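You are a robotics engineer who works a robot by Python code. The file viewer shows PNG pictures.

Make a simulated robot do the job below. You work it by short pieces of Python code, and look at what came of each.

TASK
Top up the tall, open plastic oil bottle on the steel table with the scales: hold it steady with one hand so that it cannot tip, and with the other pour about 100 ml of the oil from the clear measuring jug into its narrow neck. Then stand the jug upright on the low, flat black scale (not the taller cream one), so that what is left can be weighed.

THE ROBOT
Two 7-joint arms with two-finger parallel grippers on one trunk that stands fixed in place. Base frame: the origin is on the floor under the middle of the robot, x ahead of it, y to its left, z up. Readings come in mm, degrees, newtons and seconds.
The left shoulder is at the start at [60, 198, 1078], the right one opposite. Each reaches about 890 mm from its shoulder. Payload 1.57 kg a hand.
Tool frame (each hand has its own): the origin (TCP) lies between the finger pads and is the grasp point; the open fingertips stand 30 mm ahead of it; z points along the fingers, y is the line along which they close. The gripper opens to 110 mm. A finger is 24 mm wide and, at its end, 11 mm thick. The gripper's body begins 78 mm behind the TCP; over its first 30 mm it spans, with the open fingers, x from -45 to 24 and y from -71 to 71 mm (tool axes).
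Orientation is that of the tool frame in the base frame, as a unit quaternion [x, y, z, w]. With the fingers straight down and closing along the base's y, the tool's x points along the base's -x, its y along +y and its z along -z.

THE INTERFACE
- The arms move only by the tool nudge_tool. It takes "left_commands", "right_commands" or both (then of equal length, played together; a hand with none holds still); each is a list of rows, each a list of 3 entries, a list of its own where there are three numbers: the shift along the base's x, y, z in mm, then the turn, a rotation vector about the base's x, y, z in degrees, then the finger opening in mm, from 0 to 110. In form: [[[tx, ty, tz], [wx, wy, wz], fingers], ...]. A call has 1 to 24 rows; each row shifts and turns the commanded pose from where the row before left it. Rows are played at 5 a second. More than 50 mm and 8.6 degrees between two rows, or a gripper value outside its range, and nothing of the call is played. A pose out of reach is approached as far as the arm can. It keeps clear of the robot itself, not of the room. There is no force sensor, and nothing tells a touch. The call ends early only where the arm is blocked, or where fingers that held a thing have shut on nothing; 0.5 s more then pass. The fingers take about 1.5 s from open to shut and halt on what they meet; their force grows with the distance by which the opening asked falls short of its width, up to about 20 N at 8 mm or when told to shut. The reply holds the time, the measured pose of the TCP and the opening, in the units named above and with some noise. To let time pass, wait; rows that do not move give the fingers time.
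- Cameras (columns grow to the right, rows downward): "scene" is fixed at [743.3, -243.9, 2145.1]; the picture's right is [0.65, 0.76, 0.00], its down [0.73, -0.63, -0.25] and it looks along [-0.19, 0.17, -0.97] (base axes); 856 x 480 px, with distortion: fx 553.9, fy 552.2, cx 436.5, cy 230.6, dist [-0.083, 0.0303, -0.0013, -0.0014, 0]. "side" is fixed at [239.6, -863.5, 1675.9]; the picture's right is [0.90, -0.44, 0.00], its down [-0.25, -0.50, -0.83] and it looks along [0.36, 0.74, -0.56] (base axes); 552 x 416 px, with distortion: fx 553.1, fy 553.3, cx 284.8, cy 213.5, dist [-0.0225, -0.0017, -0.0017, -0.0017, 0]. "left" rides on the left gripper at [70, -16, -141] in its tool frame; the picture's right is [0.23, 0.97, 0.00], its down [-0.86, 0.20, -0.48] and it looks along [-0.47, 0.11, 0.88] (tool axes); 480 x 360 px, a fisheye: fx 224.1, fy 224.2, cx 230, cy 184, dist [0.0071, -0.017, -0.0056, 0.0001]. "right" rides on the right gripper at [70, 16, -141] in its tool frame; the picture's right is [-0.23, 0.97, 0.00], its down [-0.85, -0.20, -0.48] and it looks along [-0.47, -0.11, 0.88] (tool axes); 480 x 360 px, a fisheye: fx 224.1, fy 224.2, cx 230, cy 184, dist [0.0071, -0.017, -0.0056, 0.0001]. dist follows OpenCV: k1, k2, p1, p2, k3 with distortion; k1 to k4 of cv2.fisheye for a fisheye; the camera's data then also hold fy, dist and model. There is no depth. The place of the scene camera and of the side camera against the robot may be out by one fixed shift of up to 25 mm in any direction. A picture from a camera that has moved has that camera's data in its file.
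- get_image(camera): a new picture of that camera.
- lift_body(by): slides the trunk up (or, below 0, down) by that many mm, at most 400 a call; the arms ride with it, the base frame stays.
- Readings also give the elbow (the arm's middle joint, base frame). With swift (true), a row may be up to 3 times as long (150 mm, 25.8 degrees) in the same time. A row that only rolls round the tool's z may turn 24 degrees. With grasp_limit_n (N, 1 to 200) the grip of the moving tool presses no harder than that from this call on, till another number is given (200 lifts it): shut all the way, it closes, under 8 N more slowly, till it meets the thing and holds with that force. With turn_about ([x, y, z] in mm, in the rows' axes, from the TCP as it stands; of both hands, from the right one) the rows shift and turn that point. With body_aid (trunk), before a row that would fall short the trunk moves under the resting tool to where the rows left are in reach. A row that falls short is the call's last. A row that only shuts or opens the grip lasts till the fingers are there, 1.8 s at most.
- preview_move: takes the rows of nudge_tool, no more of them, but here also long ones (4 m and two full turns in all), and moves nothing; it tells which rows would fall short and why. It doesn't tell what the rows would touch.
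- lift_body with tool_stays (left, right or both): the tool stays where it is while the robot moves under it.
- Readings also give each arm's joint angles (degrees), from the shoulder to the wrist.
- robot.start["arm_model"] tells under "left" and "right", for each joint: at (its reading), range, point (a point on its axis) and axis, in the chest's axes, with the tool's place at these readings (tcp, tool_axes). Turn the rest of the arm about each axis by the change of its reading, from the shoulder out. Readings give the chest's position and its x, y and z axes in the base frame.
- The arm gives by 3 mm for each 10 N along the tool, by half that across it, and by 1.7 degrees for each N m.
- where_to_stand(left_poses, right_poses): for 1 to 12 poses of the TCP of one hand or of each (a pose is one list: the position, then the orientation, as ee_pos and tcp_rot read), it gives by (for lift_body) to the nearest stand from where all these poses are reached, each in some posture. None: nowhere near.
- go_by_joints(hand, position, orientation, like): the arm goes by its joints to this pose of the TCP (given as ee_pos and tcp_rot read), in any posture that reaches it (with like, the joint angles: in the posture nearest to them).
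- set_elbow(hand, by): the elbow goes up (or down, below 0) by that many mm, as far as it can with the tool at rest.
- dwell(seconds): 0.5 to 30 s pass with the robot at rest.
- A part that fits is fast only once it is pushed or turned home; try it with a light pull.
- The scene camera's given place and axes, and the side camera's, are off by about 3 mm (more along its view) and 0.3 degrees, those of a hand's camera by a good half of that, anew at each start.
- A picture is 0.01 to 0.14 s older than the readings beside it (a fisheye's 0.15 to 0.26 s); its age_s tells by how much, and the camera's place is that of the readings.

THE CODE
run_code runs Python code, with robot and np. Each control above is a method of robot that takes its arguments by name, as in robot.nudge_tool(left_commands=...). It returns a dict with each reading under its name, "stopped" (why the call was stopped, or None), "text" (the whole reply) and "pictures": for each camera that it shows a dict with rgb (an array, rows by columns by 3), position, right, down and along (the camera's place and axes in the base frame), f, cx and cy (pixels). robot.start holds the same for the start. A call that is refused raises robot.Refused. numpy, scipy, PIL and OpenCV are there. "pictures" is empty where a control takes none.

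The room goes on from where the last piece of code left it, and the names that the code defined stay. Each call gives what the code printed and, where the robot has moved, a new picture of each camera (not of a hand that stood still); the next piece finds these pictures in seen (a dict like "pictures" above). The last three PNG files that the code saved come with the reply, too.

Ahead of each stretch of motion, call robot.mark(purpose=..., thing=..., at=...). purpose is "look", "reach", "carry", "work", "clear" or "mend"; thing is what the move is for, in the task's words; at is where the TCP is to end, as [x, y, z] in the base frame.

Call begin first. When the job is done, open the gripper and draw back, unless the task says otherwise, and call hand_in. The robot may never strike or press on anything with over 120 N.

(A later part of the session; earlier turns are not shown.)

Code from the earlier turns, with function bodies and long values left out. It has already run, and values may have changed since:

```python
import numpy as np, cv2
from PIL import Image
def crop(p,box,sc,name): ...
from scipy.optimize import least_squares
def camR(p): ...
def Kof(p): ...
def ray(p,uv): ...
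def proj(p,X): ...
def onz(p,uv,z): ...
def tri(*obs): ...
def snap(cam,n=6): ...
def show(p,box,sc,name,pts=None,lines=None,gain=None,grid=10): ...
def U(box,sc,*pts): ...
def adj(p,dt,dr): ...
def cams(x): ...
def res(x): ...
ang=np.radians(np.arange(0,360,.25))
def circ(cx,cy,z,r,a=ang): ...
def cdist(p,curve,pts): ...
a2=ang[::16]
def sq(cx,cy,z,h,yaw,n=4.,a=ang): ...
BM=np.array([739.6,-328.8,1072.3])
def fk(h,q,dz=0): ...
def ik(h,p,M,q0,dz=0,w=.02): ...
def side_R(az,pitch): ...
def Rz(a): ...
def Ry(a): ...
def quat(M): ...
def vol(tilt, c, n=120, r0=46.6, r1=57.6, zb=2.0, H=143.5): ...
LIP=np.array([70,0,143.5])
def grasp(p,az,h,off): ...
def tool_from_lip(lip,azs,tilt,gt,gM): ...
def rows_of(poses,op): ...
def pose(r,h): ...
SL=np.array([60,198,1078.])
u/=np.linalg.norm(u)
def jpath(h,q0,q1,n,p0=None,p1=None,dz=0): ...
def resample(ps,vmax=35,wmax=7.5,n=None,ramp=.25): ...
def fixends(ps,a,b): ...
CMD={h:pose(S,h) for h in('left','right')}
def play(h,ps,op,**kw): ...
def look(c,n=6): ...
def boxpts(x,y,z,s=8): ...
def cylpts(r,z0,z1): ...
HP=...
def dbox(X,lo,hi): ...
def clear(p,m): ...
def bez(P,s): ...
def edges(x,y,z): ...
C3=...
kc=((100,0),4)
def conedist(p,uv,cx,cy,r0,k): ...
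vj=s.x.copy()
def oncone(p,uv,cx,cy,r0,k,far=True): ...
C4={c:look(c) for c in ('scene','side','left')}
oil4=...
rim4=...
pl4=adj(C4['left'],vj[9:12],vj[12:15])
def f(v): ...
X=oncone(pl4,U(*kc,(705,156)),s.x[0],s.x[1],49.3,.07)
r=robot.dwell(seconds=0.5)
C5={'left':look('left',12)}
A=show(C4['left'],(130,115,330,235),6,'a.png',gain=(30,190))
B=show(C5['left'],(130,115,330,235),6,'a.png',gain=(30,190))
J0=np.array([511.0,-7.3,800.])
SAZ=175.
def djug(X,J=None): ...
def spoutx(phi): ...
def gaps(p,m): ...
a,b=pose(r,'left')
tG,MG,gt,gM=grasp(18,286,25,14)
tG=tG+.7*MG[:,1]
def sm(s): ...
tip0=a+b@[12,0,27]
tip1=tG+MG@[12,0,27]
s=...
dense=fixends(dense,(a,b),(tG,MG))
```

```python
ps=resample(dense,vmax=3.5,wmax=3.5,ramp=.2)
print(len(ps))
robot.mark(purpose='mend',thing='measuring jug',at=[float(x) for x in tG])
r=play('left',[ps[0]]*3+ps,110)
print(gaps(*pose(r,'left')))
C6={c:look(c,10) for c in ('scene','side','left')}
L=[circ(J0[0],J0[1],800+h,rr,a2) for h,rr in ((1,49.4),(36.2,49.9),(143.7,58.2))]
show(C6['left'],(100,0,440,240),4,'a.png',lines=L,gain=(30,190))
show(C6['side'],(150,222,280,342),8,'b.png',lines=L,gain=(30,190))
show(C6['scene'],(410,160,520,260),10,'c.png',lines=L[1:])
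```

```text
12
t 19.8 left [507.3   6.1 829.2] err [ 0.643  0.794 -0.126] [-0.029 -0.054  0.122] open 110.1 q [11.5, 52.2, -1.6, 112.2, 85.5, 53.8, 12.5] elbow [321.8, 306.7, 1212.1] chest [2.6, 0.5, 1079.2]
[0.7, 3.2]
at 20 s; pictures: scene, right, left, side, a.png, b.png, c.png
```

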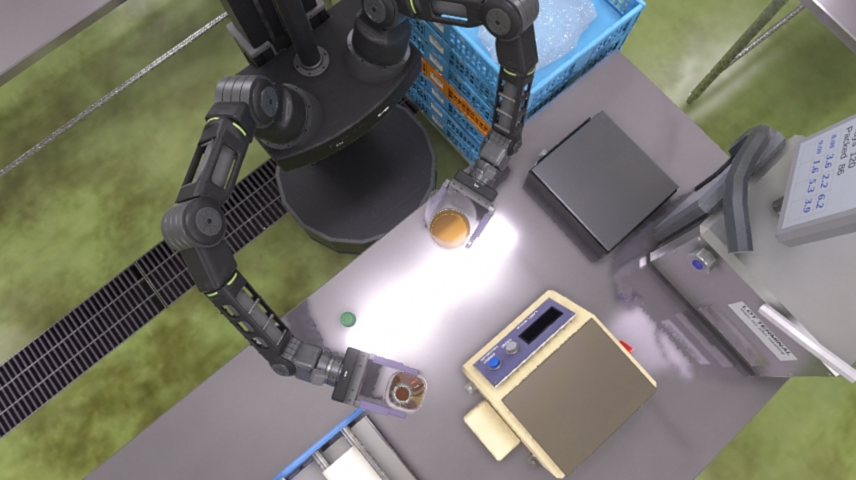

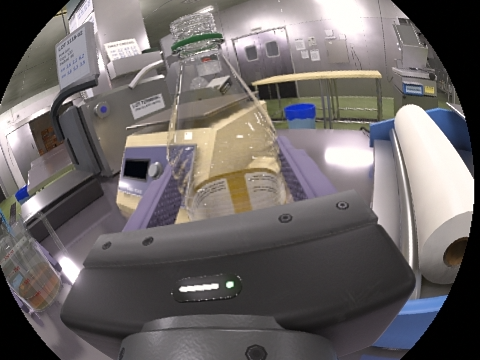

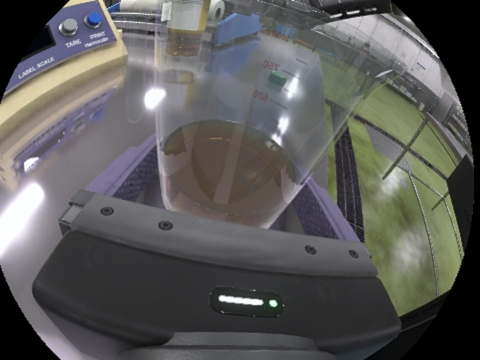

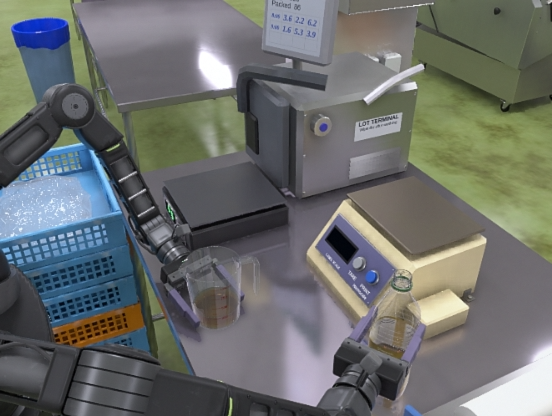

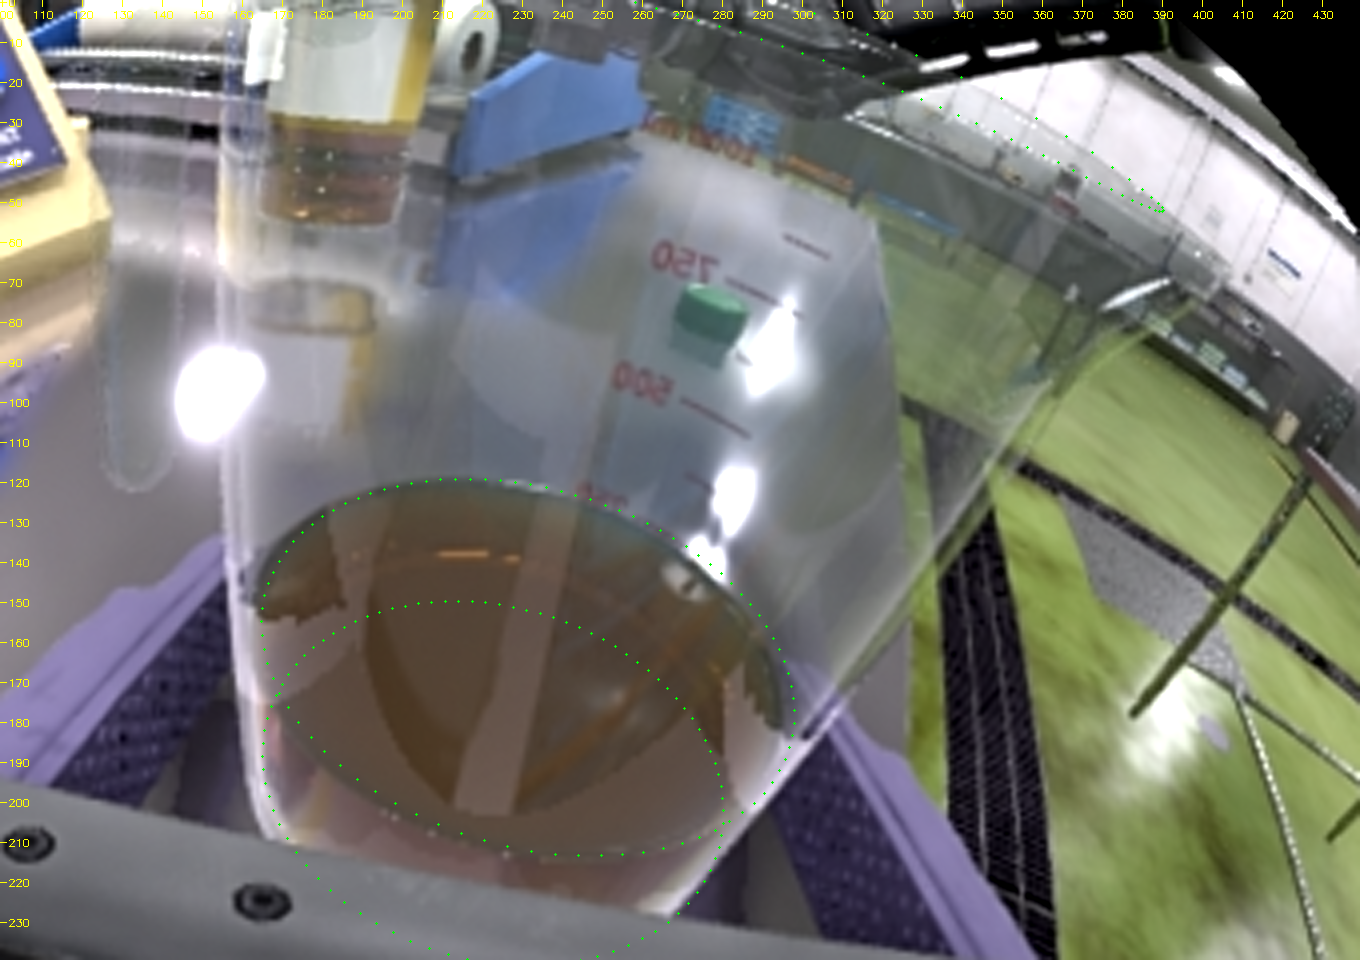

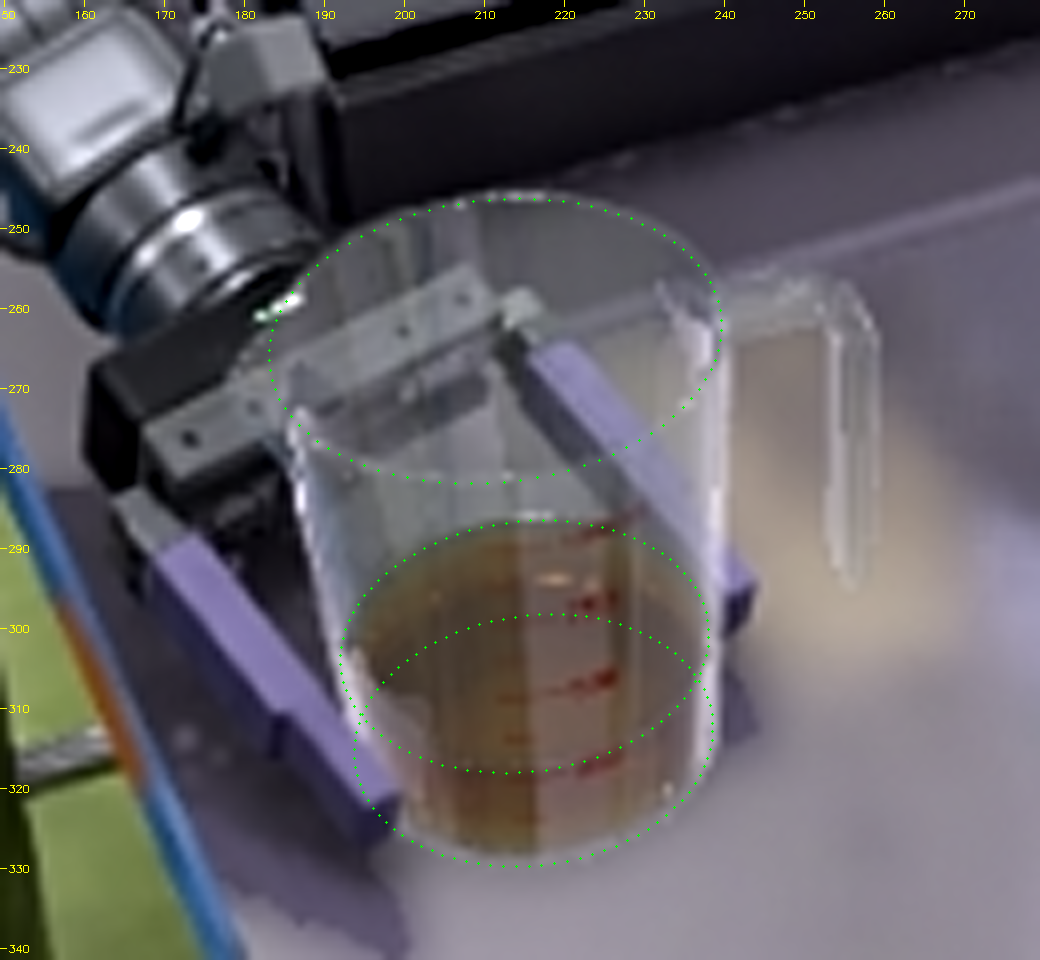

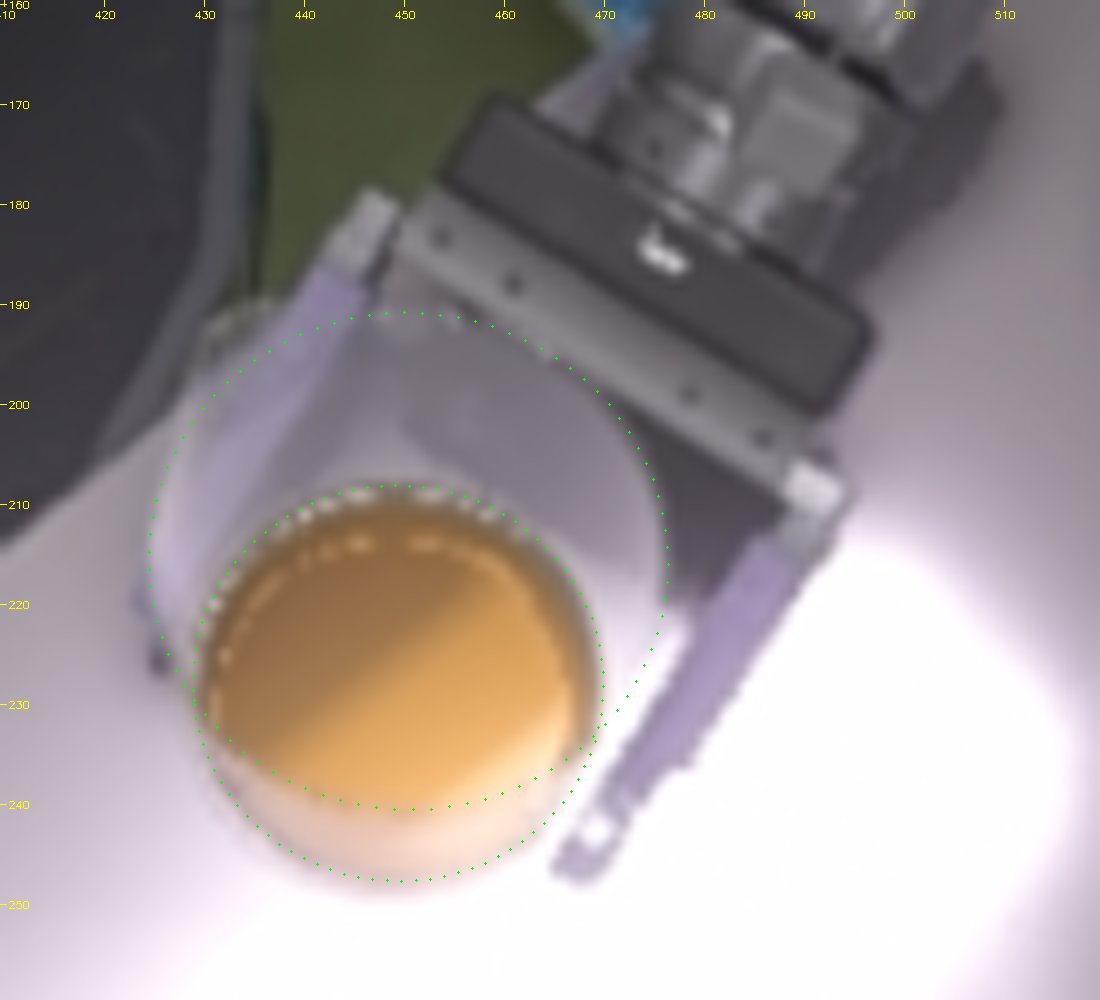

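```python
robot.mark(purpose='reach',thing='measuring jug',at=[float(x) for x in tG])
r=play('left',[CMD['left']]*3,0)
C7={c:look(c,12) for c in ('scene','side','left')}; C7['pose']=pose(r,'left')
show(C7['left'],(240,10,420,140),7,'a.png',gain=(50,190))
show(C7['left'],(145,105,325,235),7,'b.png',gain=(40,170))
show(C4['left'],(220,10,400,140),7,'c.png',gain=(50,190))
```

```text
t 21.0 left [507.6   4.9 829.7] err [ 0.943 -0.406  0.374] [-0.067 -0.258  0.257] open 106.8 q [11.7, 52.4, -1.5, 112.1, 85.6, 54.0, 12.1] elbow [320.9, 304.1, 1208.8] chest [2.6, 0.5, 1079.1]
at 21 s; pictures: scene, left, side, a.png, b.png, c.png
```

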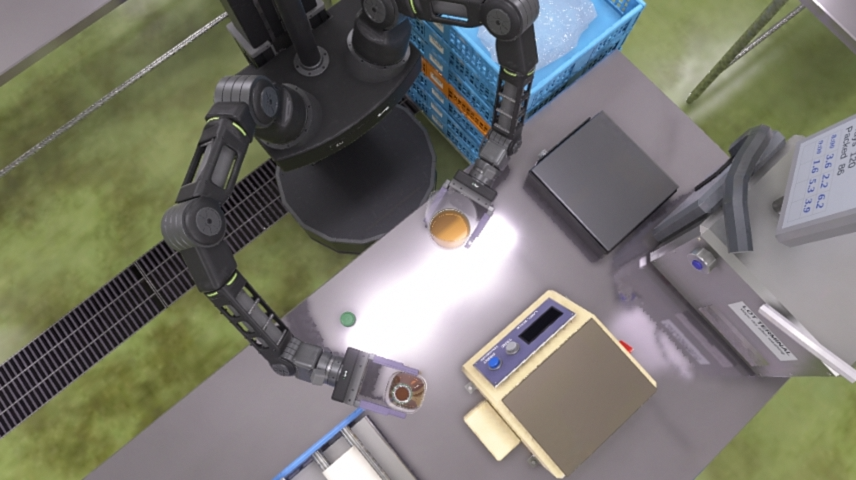

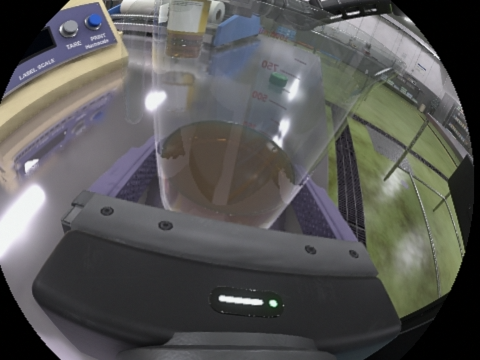

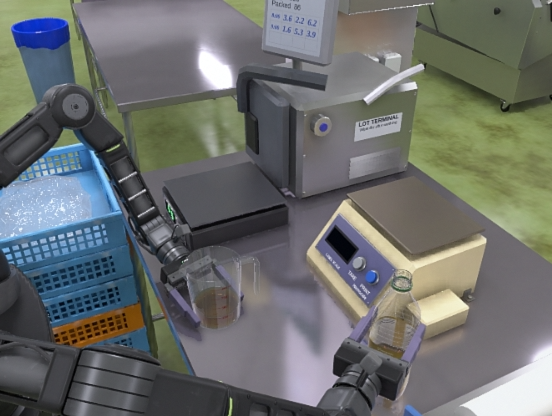

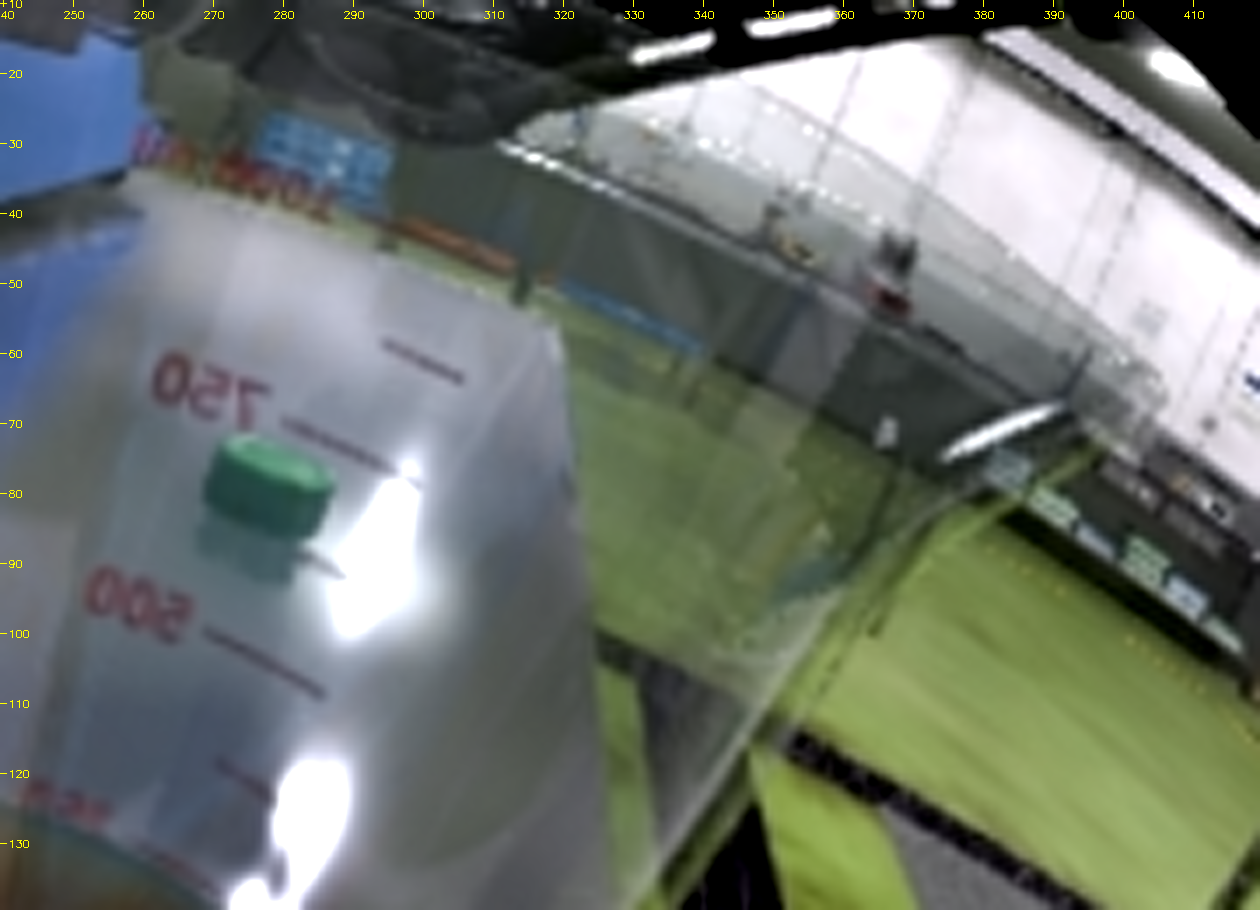

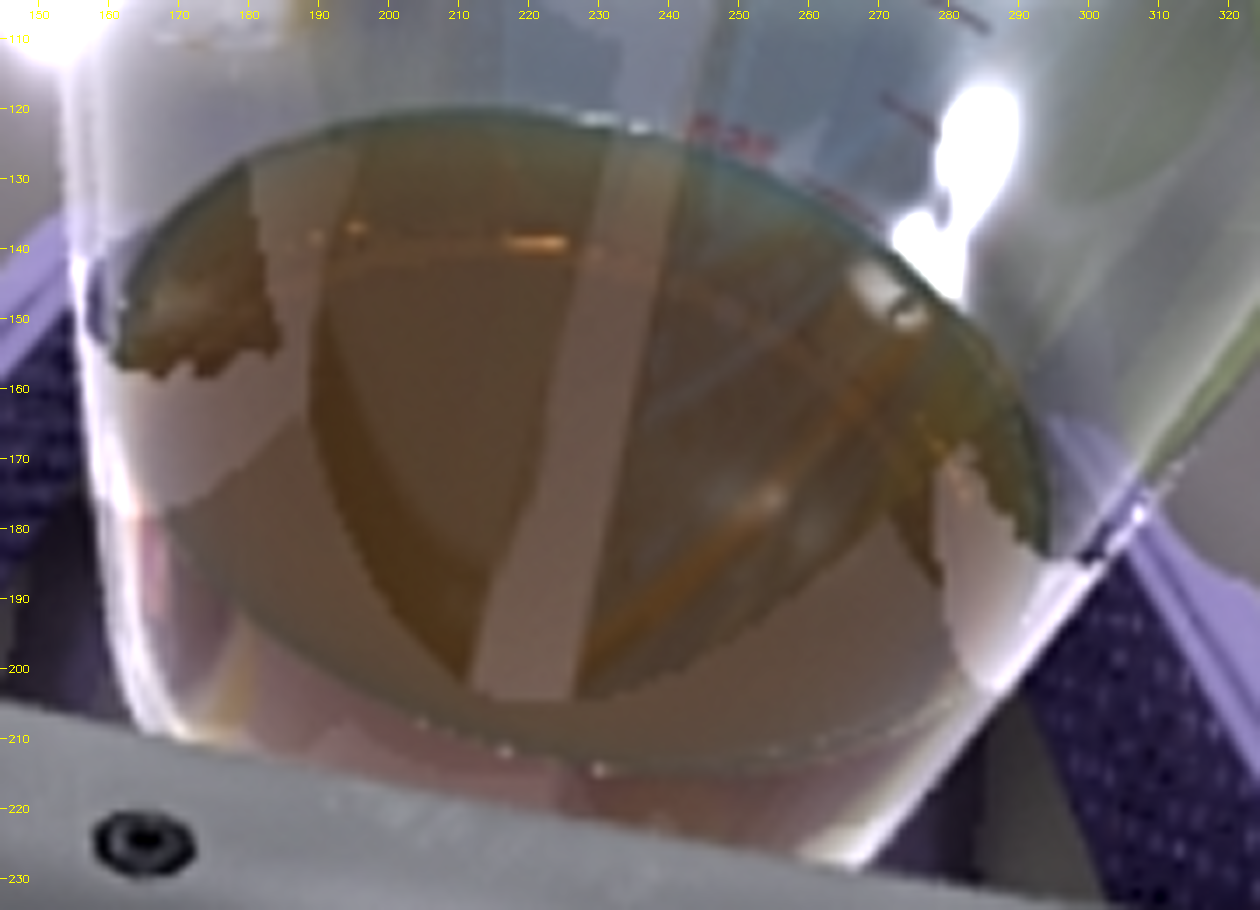

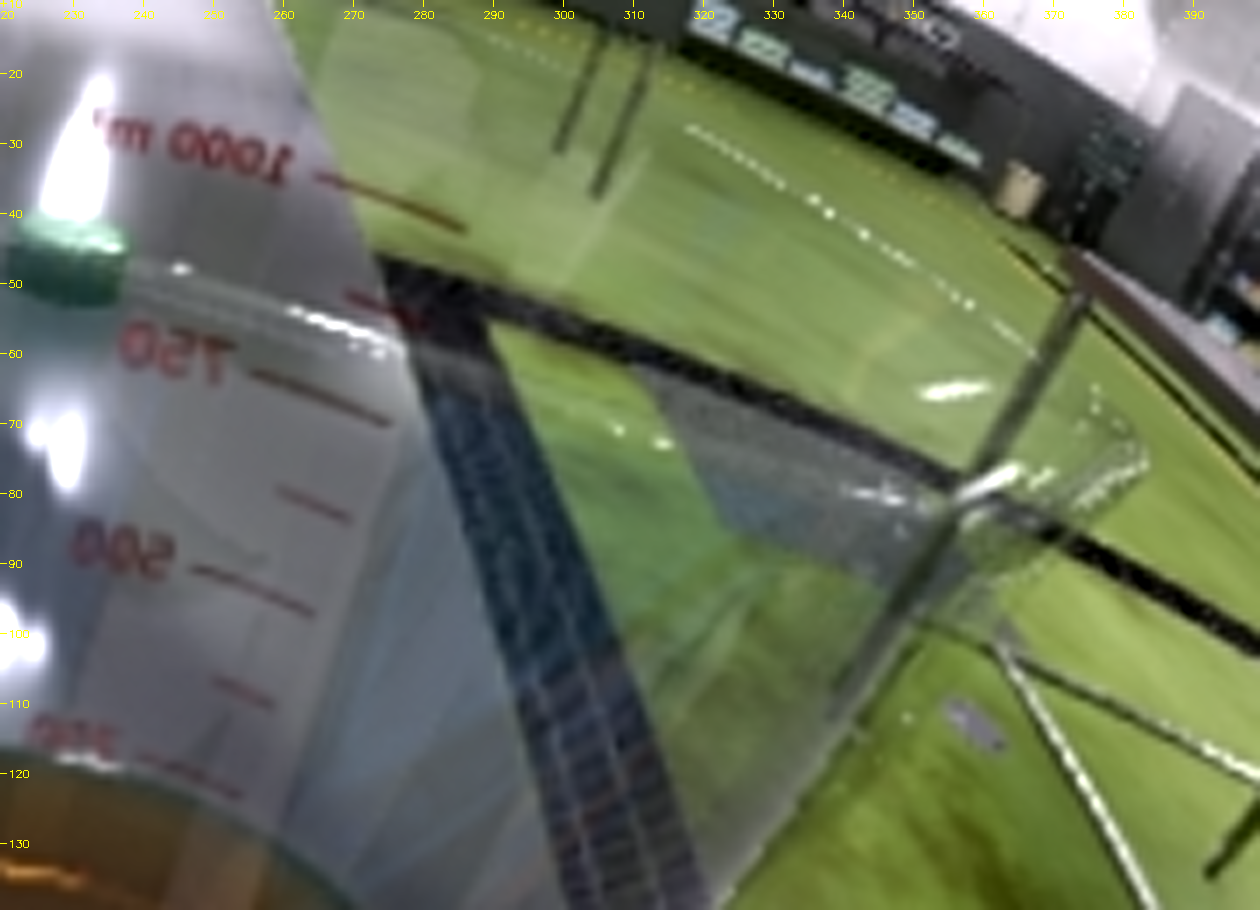

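```python
a,b=C7['pose']
J1=np.array([511.8,-6.6,800.]); Jm1=Rz(175.)
gt=Jm1.T@(a-J1); gM=Jm1.T@b
AZ=238.
def jugpose(p,m):
    Jm=m@gM.T; return p-Jm@gt,Jm
JP=np.concatenate([circ(0,0,h,49.3+.07*h,ang[::40]) for h in np.linspace(0,143.7,19)]+[[[62,0,133],[66,0,137],[70,0,141]],boxpts((-103,-90),(-11,11),(28,135))])
def dbottle(X):
    d=X-BM;rr=np.hypot(d[:,0],d[:,1]); zz=np.linspace(800,1072.3,140); pr=np.interp(zz,[800,985,1045,1050,1058,1060,1072.3],[46,46,17,19,19,16,16])
    return np.hypot(np.maximum(rr[:,None]-pr,0),X[:,2:3]-zz).min()
from scipy.spatial import cKDTree
pr_,mr_=pose(r,'right'); RT=cKDTree(np.concatenate(list(HP.values()))@mr_.T+pr_)
def clear2(p,m):
    A=np.concatenate(list(HP.values()))@m.T+p; o,Jm=jugpose(p,m); X=JP@Jm.T+o; B=np.r_[A,X]
    return dict(lip=(o+Jm@LIP-BM).round(),hand_b=round(dbottle(A)),jug_b=round(dbottle(X),1),right=round(RT.query(B)[0].min()),cream=round(min(dbox(B,(850,-200,800),(1090,80,975)),dbox(B,(778,-200,800),(860,80,930)))),
      scale=round(dbox(B,(520,222,800),(812,488,880))))
pe,me=tool_from_lip(BM+[0,0,26]-24*Rz(AZ)[:,0],AZ,45,gt,gM)
p1=a+[0,0,45]
dense=[(bez([p1,p1+[0,-5,110],pe+[-90,85,0],pe],s),Rz(175+(AZ-175)*sm(s/.9))@Ry(45*np.clip((s-.4)/.6,0,1)**1.6)@gM) for s in np.linspace(0,1,61)]
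pC=resample(dense,vmax=28,wmax=6,ramp=.2)
print(len(pC)-1)
for p,m in pC[::2]: print(p.round(),clear2(p,m))
fin=[tool_from_lip(BM+[0,0,8]-4*Rz(AZ)[:,0],AZ,tl,gt,gM) for tl in (54,60,68)]
for p,m in fin: print(p.round(),clear2(p,m))
pv=robot.preview_move(left_commands=rows_of([(a,b)]+pC[::2]+[pC[-1]]+fin,0))['text'];print(pv)
if 'every row' in pv:
    robot.mark(purpose='carry',thing='measuring jug',at=[float(x) for x in pe])
    r=play('left',resample([(a,b),(p1,b)],vmax=14,ramp=.4),0)
    C8={c:look(c,8) for c in ('side','left')}; C8['pose']=pose(r,'left')
    A=show(C7['left'],(110,0,420,235),3,'a.png',gain=(40,190));B=show(C8['left'],(110,0,420,235),3,'a.png',gain=(40,190))
    Image.fromarray(np.vstack([A,B])).save('a.png')
    show(C8['left'],(240,10,420,140),7,'b.png',gain=(50,190))
```

```text
21
[508.   5. 875.] {'lip': array([-298.,  328.,  -84.]), 'hand_b': 312, 'jug_b': np.float64(281.5), 'right': 258, 'cream': 163, 'scale': 52}
[508.   4. 884.] {'lip': array([-297.,  327.,  -75.]), 'hand_b': 311, 'jug_b': np.float64(281.0), 'right': 257, 'cream': 162, 'scale': 57}
[522.  -4. 923.] {'lip': array([-283.,  313.,  -35.]), 'hand_b': 303, 'jug_b': np.float64(275.5), 'right': 251, 'cream': 148, 'scale': 89}
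[554. -24. 963.] {'lip': array([-247.,  282.,    4.]), 'hand_b': 283, 'jug_b': np.float64(245.5), 'right': 224, 'cream': 117, 'scale': 131}
[592. -46. 992.] {'lip': array([-203.,  248.,   33.]), 'hand_b': 229, 'jug_b': np.float64(210.3), 'right': 188, 'cream': 98, 'scale': 175}
[ 633.  -70. 1014.] {'lip': array([-160.,  210.,   52.]), 'hand_b': 176, 'jug_b': np.float64(174.9), 'right': 152, 'cream': 99, 'scale': 217}
[ 674.  -96. 1033.] {'lip': array([-117.,  168.,   62.]), 'hand_b': 130, 'jug_b': np.float64(142.9), 'right': 112, 'cream': 89, 'scale': 261}
[ 718. -124. 1048.] {'lip': array([-72., 122.,  64.]), 'hand_b': 95, 'jug_b': np.float64(117.0), 'right': 84, 'cream': 85, 'scale': 308}
[ 761. -155. 1058.] {'lip': array([-29.,  75.,  56.]), 'hand_b': 78, 'jug_b': np.float64(81.1), 'right': 75, 'cream': 65, 'scale': 351}
[ 796. -183. 1063.] {'lip': array([ 1., 37., 38.]), 'hand_b': 57, 'jug_b': np.float64(42.1), 'right': 54, 'cream': 51, 'scale': 377}
[ 809. -195. 1064.] {'lip': array([12., 21., 27.]), 'hand_b': 42, 'jug_b': np.float64(26.8), 'right': 45, 'cream': 47, 'scale': 384}
[ 801. -209. 1066.] {'lip': array([2., 3., 8.]), 'hand_b': 29, 'jug_b': np.float64(6.5), 'right': 35, 'cream': 53, 'scale': 389}
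[ 802. -208. 1080.] {'lip': array([2., 3., 8.]), 'hand_b': 35, 'jug_b': np.float64(6.7), 'right': 44, 'cream': 61, 'scale': 387}
[ 801. -209. 1098.] {'lip': array([2., 3., 8.]), 'hand_b': 43, 'jug_b': np.float64(7.1), 'right': 55, 'cream': 73, 'scale': 384}
every row is in reach
t 22.6 left [507.3   5.1 873.8] err [-0.3  0.2 -0.9] [0.042 0.168 0.089] open 106.8 q [9.9, 44.8, -0.9, 116.0, 84.5, 53.1, 17.1] elbow [299.9, 304.4, 1245.7] chest [2.8, 0.5, 1079.1]
at 23 s; pictures: scene, left, side, a.png, b.png
```

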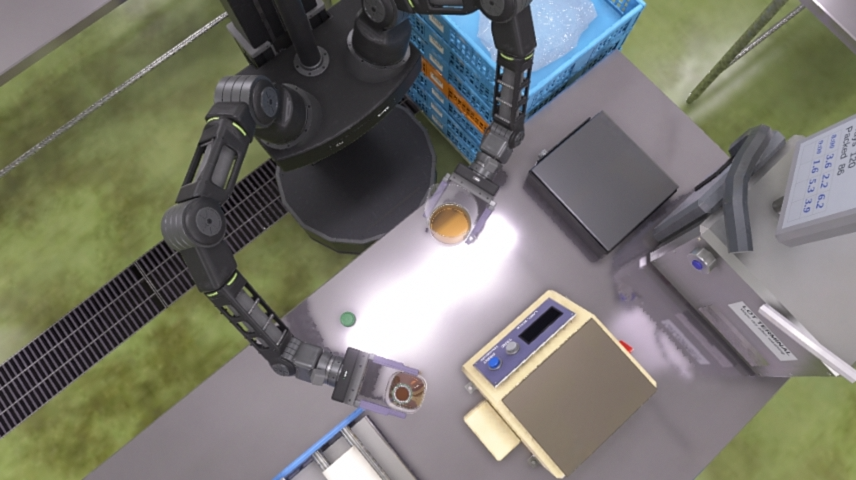

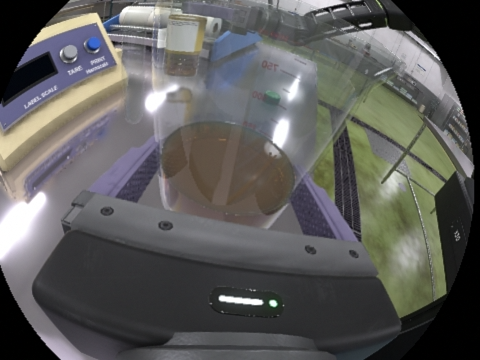

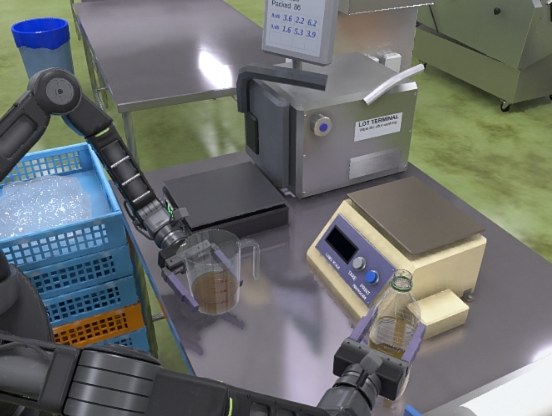

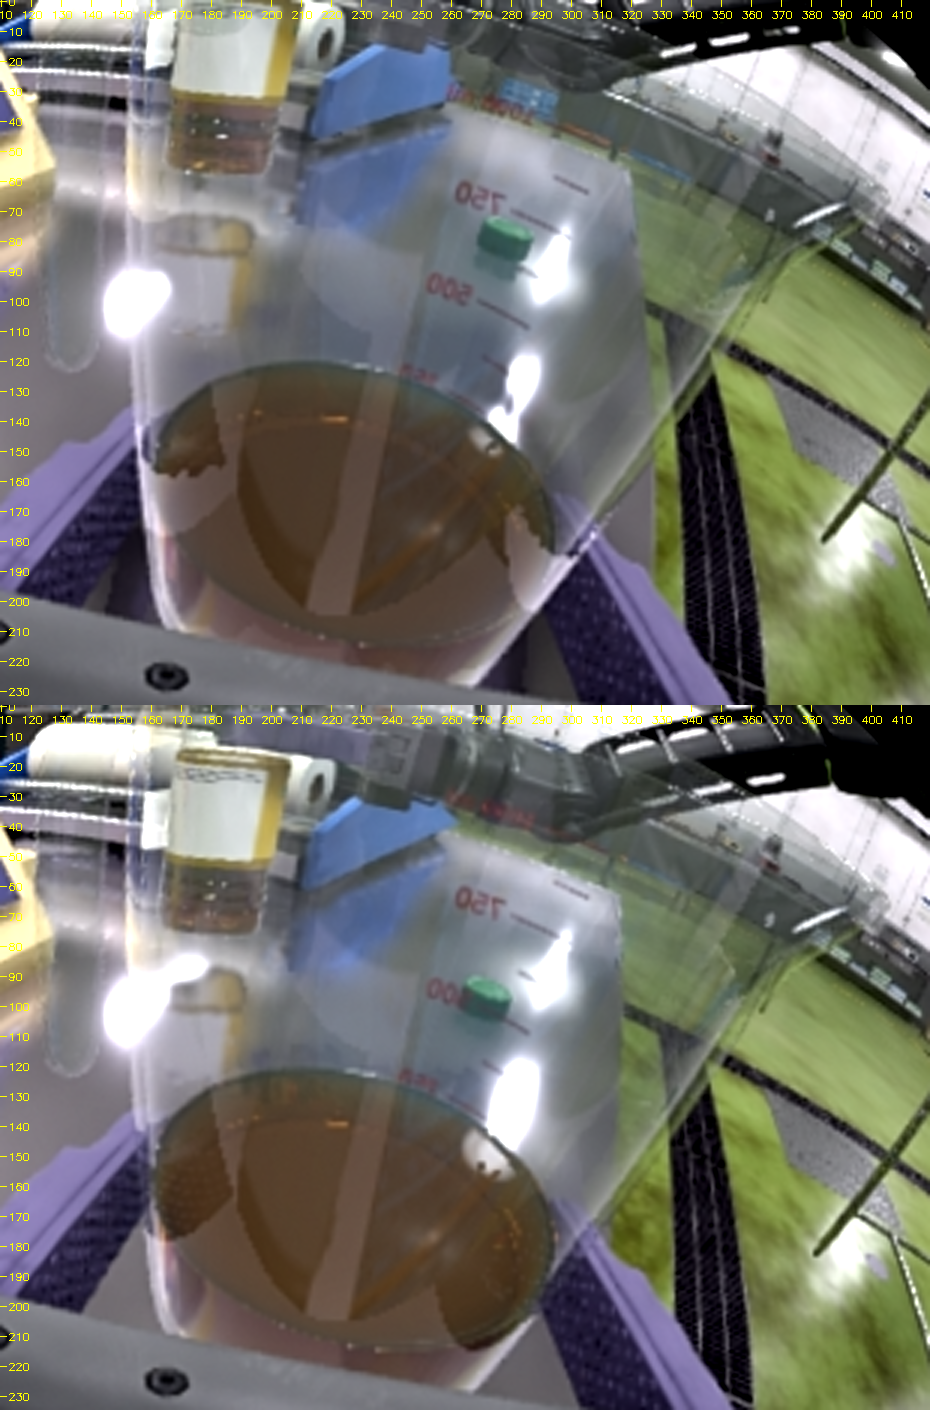

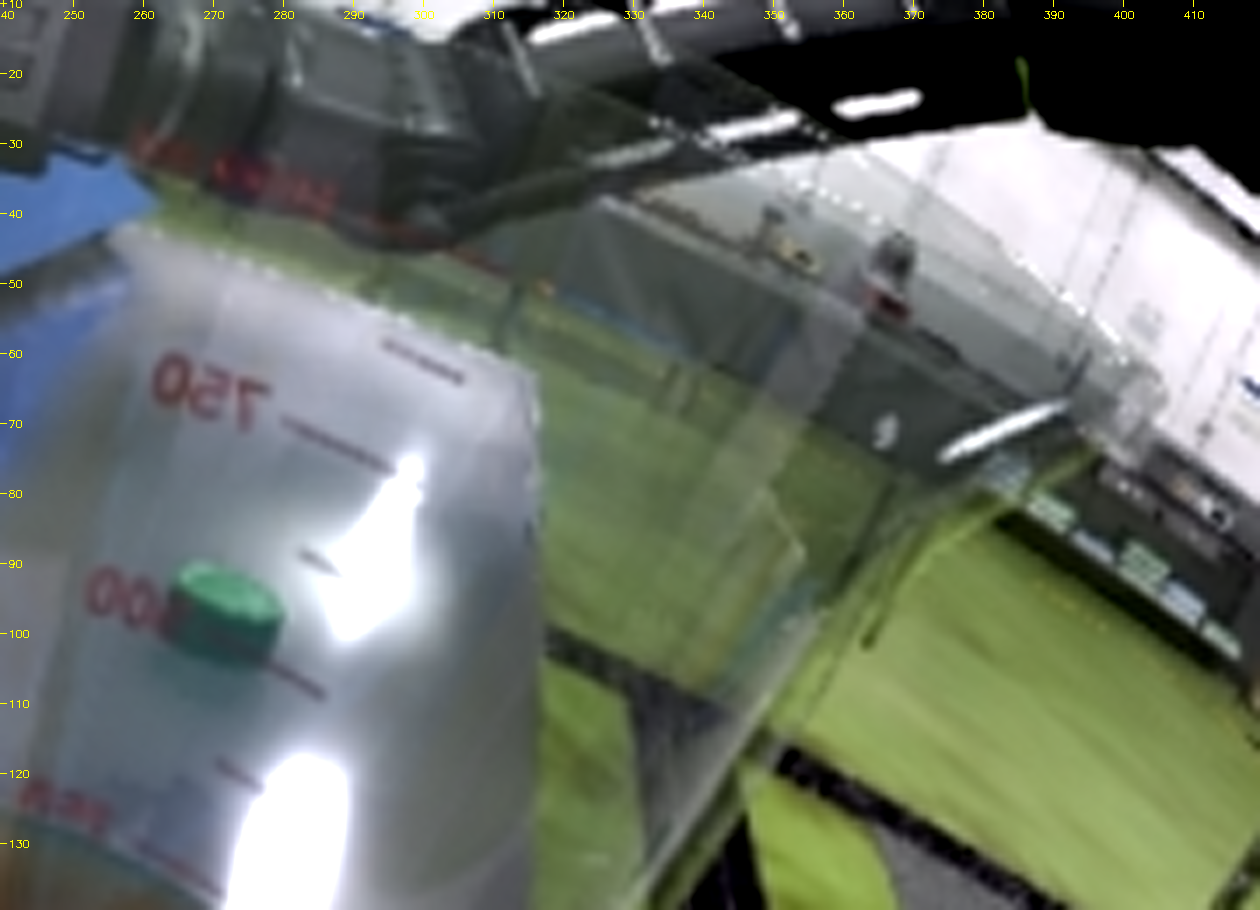

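```python
robot.mark(purpose='carry',thing='measuring jug',at=[float(x) for x in pe])
r=play('left',pC,0)
def lookall(r,n=8):
    C={c:look(c,n) for c in ('scene','side','left','right')}; C['pose']=pose(r,'left'); return C
C9=lookall(r)
print(r['right_ee_pos'],r['right_opening'])
def rimcurve(a=ang):
    ph=np.degrees(a); rr=58.2+spoutx(ph); return np.c_[rr*np.cos(a),rr*np.sin(a),np.full(len(a),143.7)]
def overlay(C):
    o,Jm=jugpose(*C['pose'])
    return [rimcurve(a2)@Jm.T+o,circ(0,0,1,49.4,a2)@Jm.T+o,circ(BM[0],BM[1],BM[2],15,a2[::3])]
L=overlay(C9)
show(C9['left'],(140,0,480,240),4,'a.png',lines=L,gain=(20,220))
show(C9['side'],(340,170,470,310),8,'b.png',lines=L)
show(C9['scene'],(375,335,515,440),9,'c.png',lines=L)
```

```text
t 27.9 left [ 811.2 -196.1 1062.5] err [ 1.359 -0.638 -1.161] [-0.215 -0.002 -0.194] open 106.9 q [-55.8, 103.4, -86.9, 40.5, 134.2, -15.2, 82.2] elbow [256.6, -40.2, 1084.5] chest [2.5, -2.1, 1078.5]
[728.4, -338.4, 956.3] 78.6
at 28 s; pictures: scene, right, left, side, a.png, b.png, c.png
```

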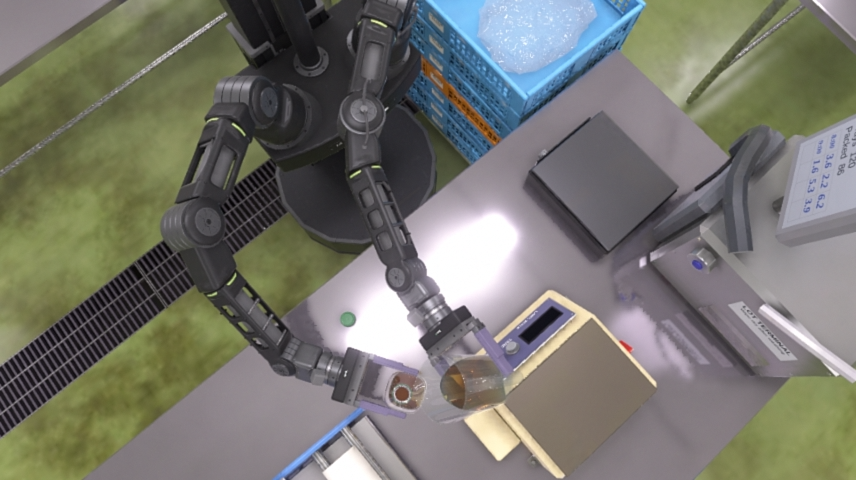

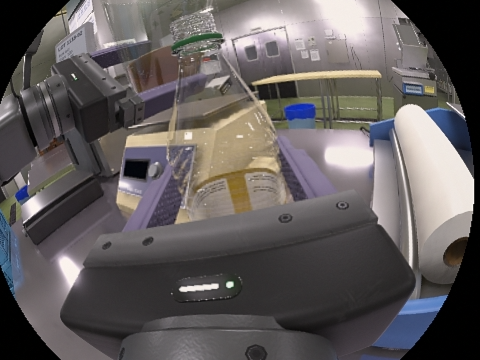

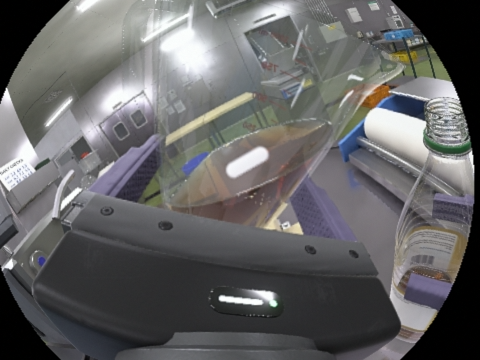

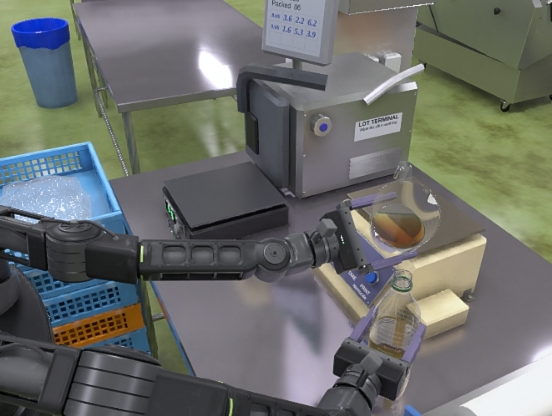

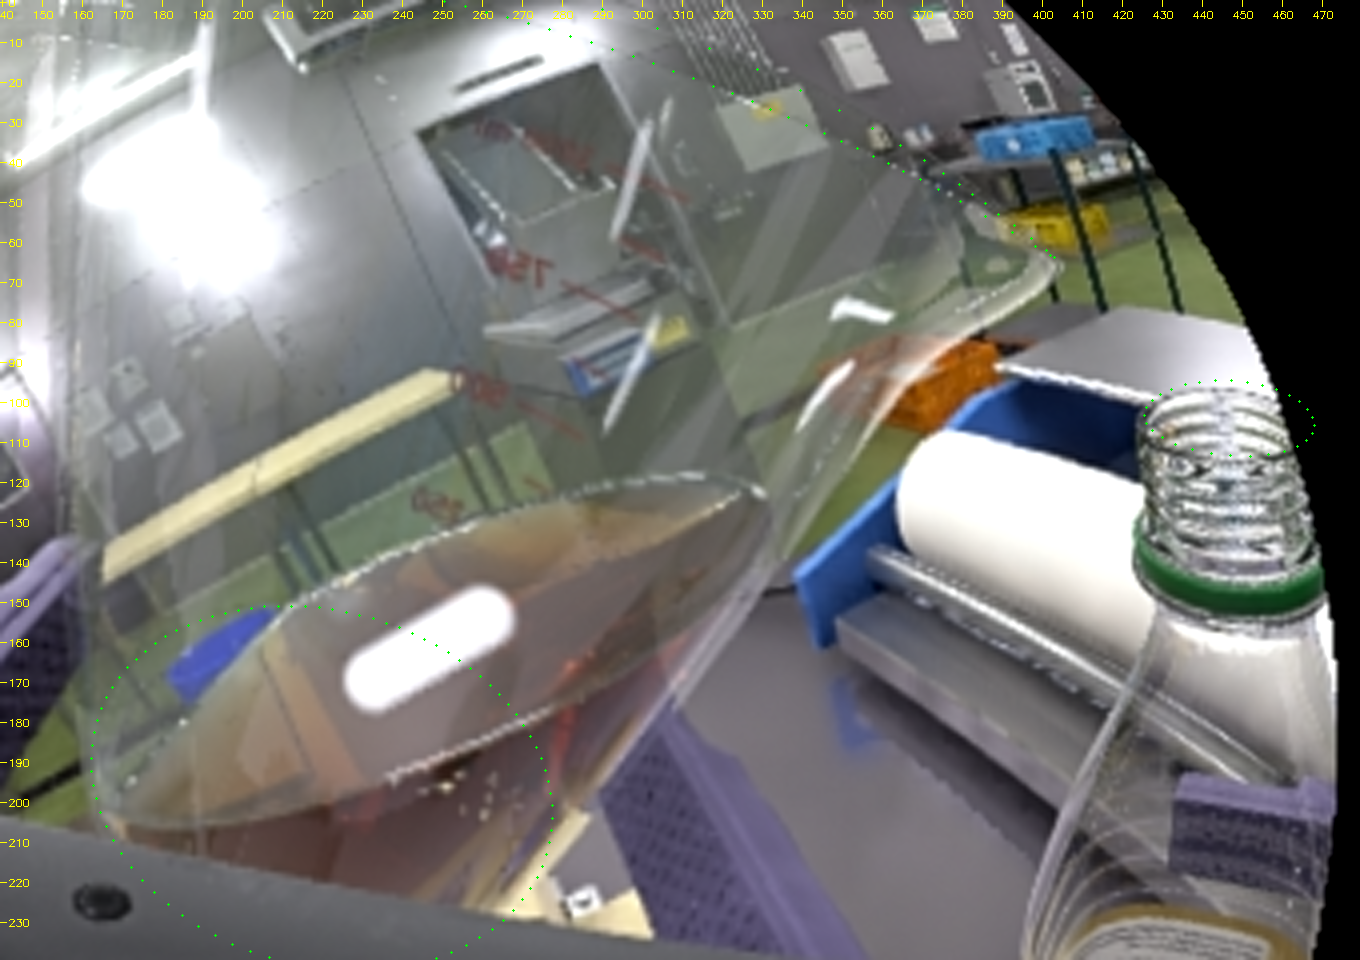

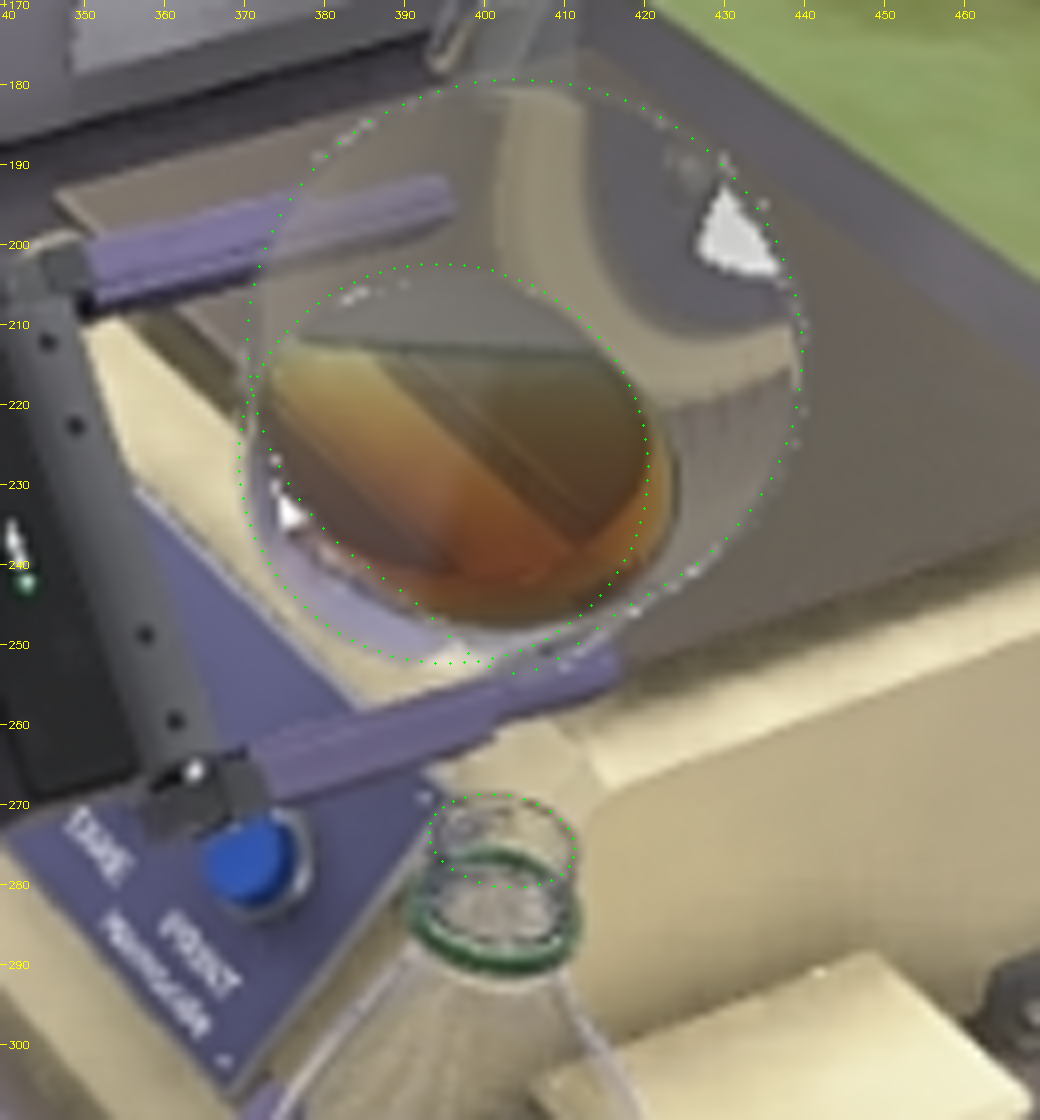

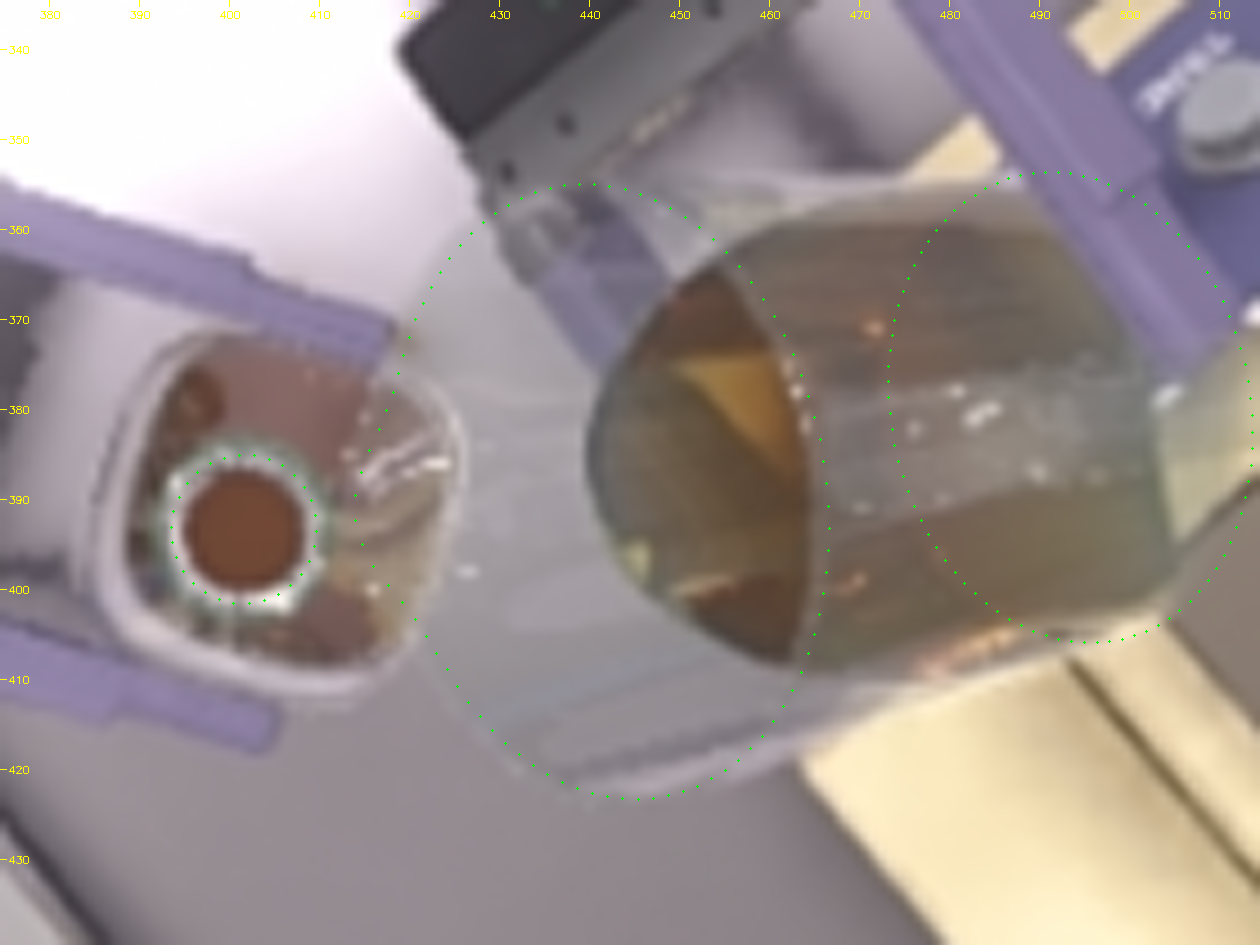

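```python
C9['left']=look('left',14)
show(C9['left'],(150,95,345,230),7,'a.png',gain=(40,190))
show(C9['left'],(330,35,480,165),8,'b.png',gain=(20,230))
show(C9['side'],(360,305,425,375),14,'c.png',gain=(20,200))
q=np.array(r['left_joint angles'])
for az in (238,243):
  qq=q.copy()
  for tl in (50,55,60,65,68):
    p,m=tool_from_lip(BM+[0,0,8]-4*Rz(az)[:,0],az,tl,gt,gM);qq,e=ik('left',p,m,qq);print(az,tl,qq.round(1),round(e,2))
```

```text
238 50 [-55.  105.4 -87.2  36.6 133.1 -19.6  79.4] 0.0
238 55 [-54.9 106.2 -90.2  37.  131.1 -19.5  79.4] 0.0
238 60 [-54.8 107.1 -93.2  37.4 129.  -19.4  79.5] 0.0
238 65 [-54.7 107.9 -96.3  37.7 126.9 -19.3  79.7] 0.0
238 68 [-54.6 108.4 -98.1  37.9 125.6 -19.3  79.8] 0.0
243 50 [-56.  104.2 -82.   35.5 135.7 -26.8  72.2] 0.01
243 55 [-56.3 104.7 -84.4  36.2 133.7 -26.5  71.6] 0.0
243 60 [-56.4 105.3 -86.8  36.9 131.6 -26.2  71. ] 0.0
243 65 [-56.6 105.9 -89.3  37.5 129.5 -25.8  70.4] 0.0
243 68 [-56.6 106.3 -90.7  37.9 128.2 -25.6  70.1] 0.0
at 28 s; pictures: a.png, b.png, c.png
```

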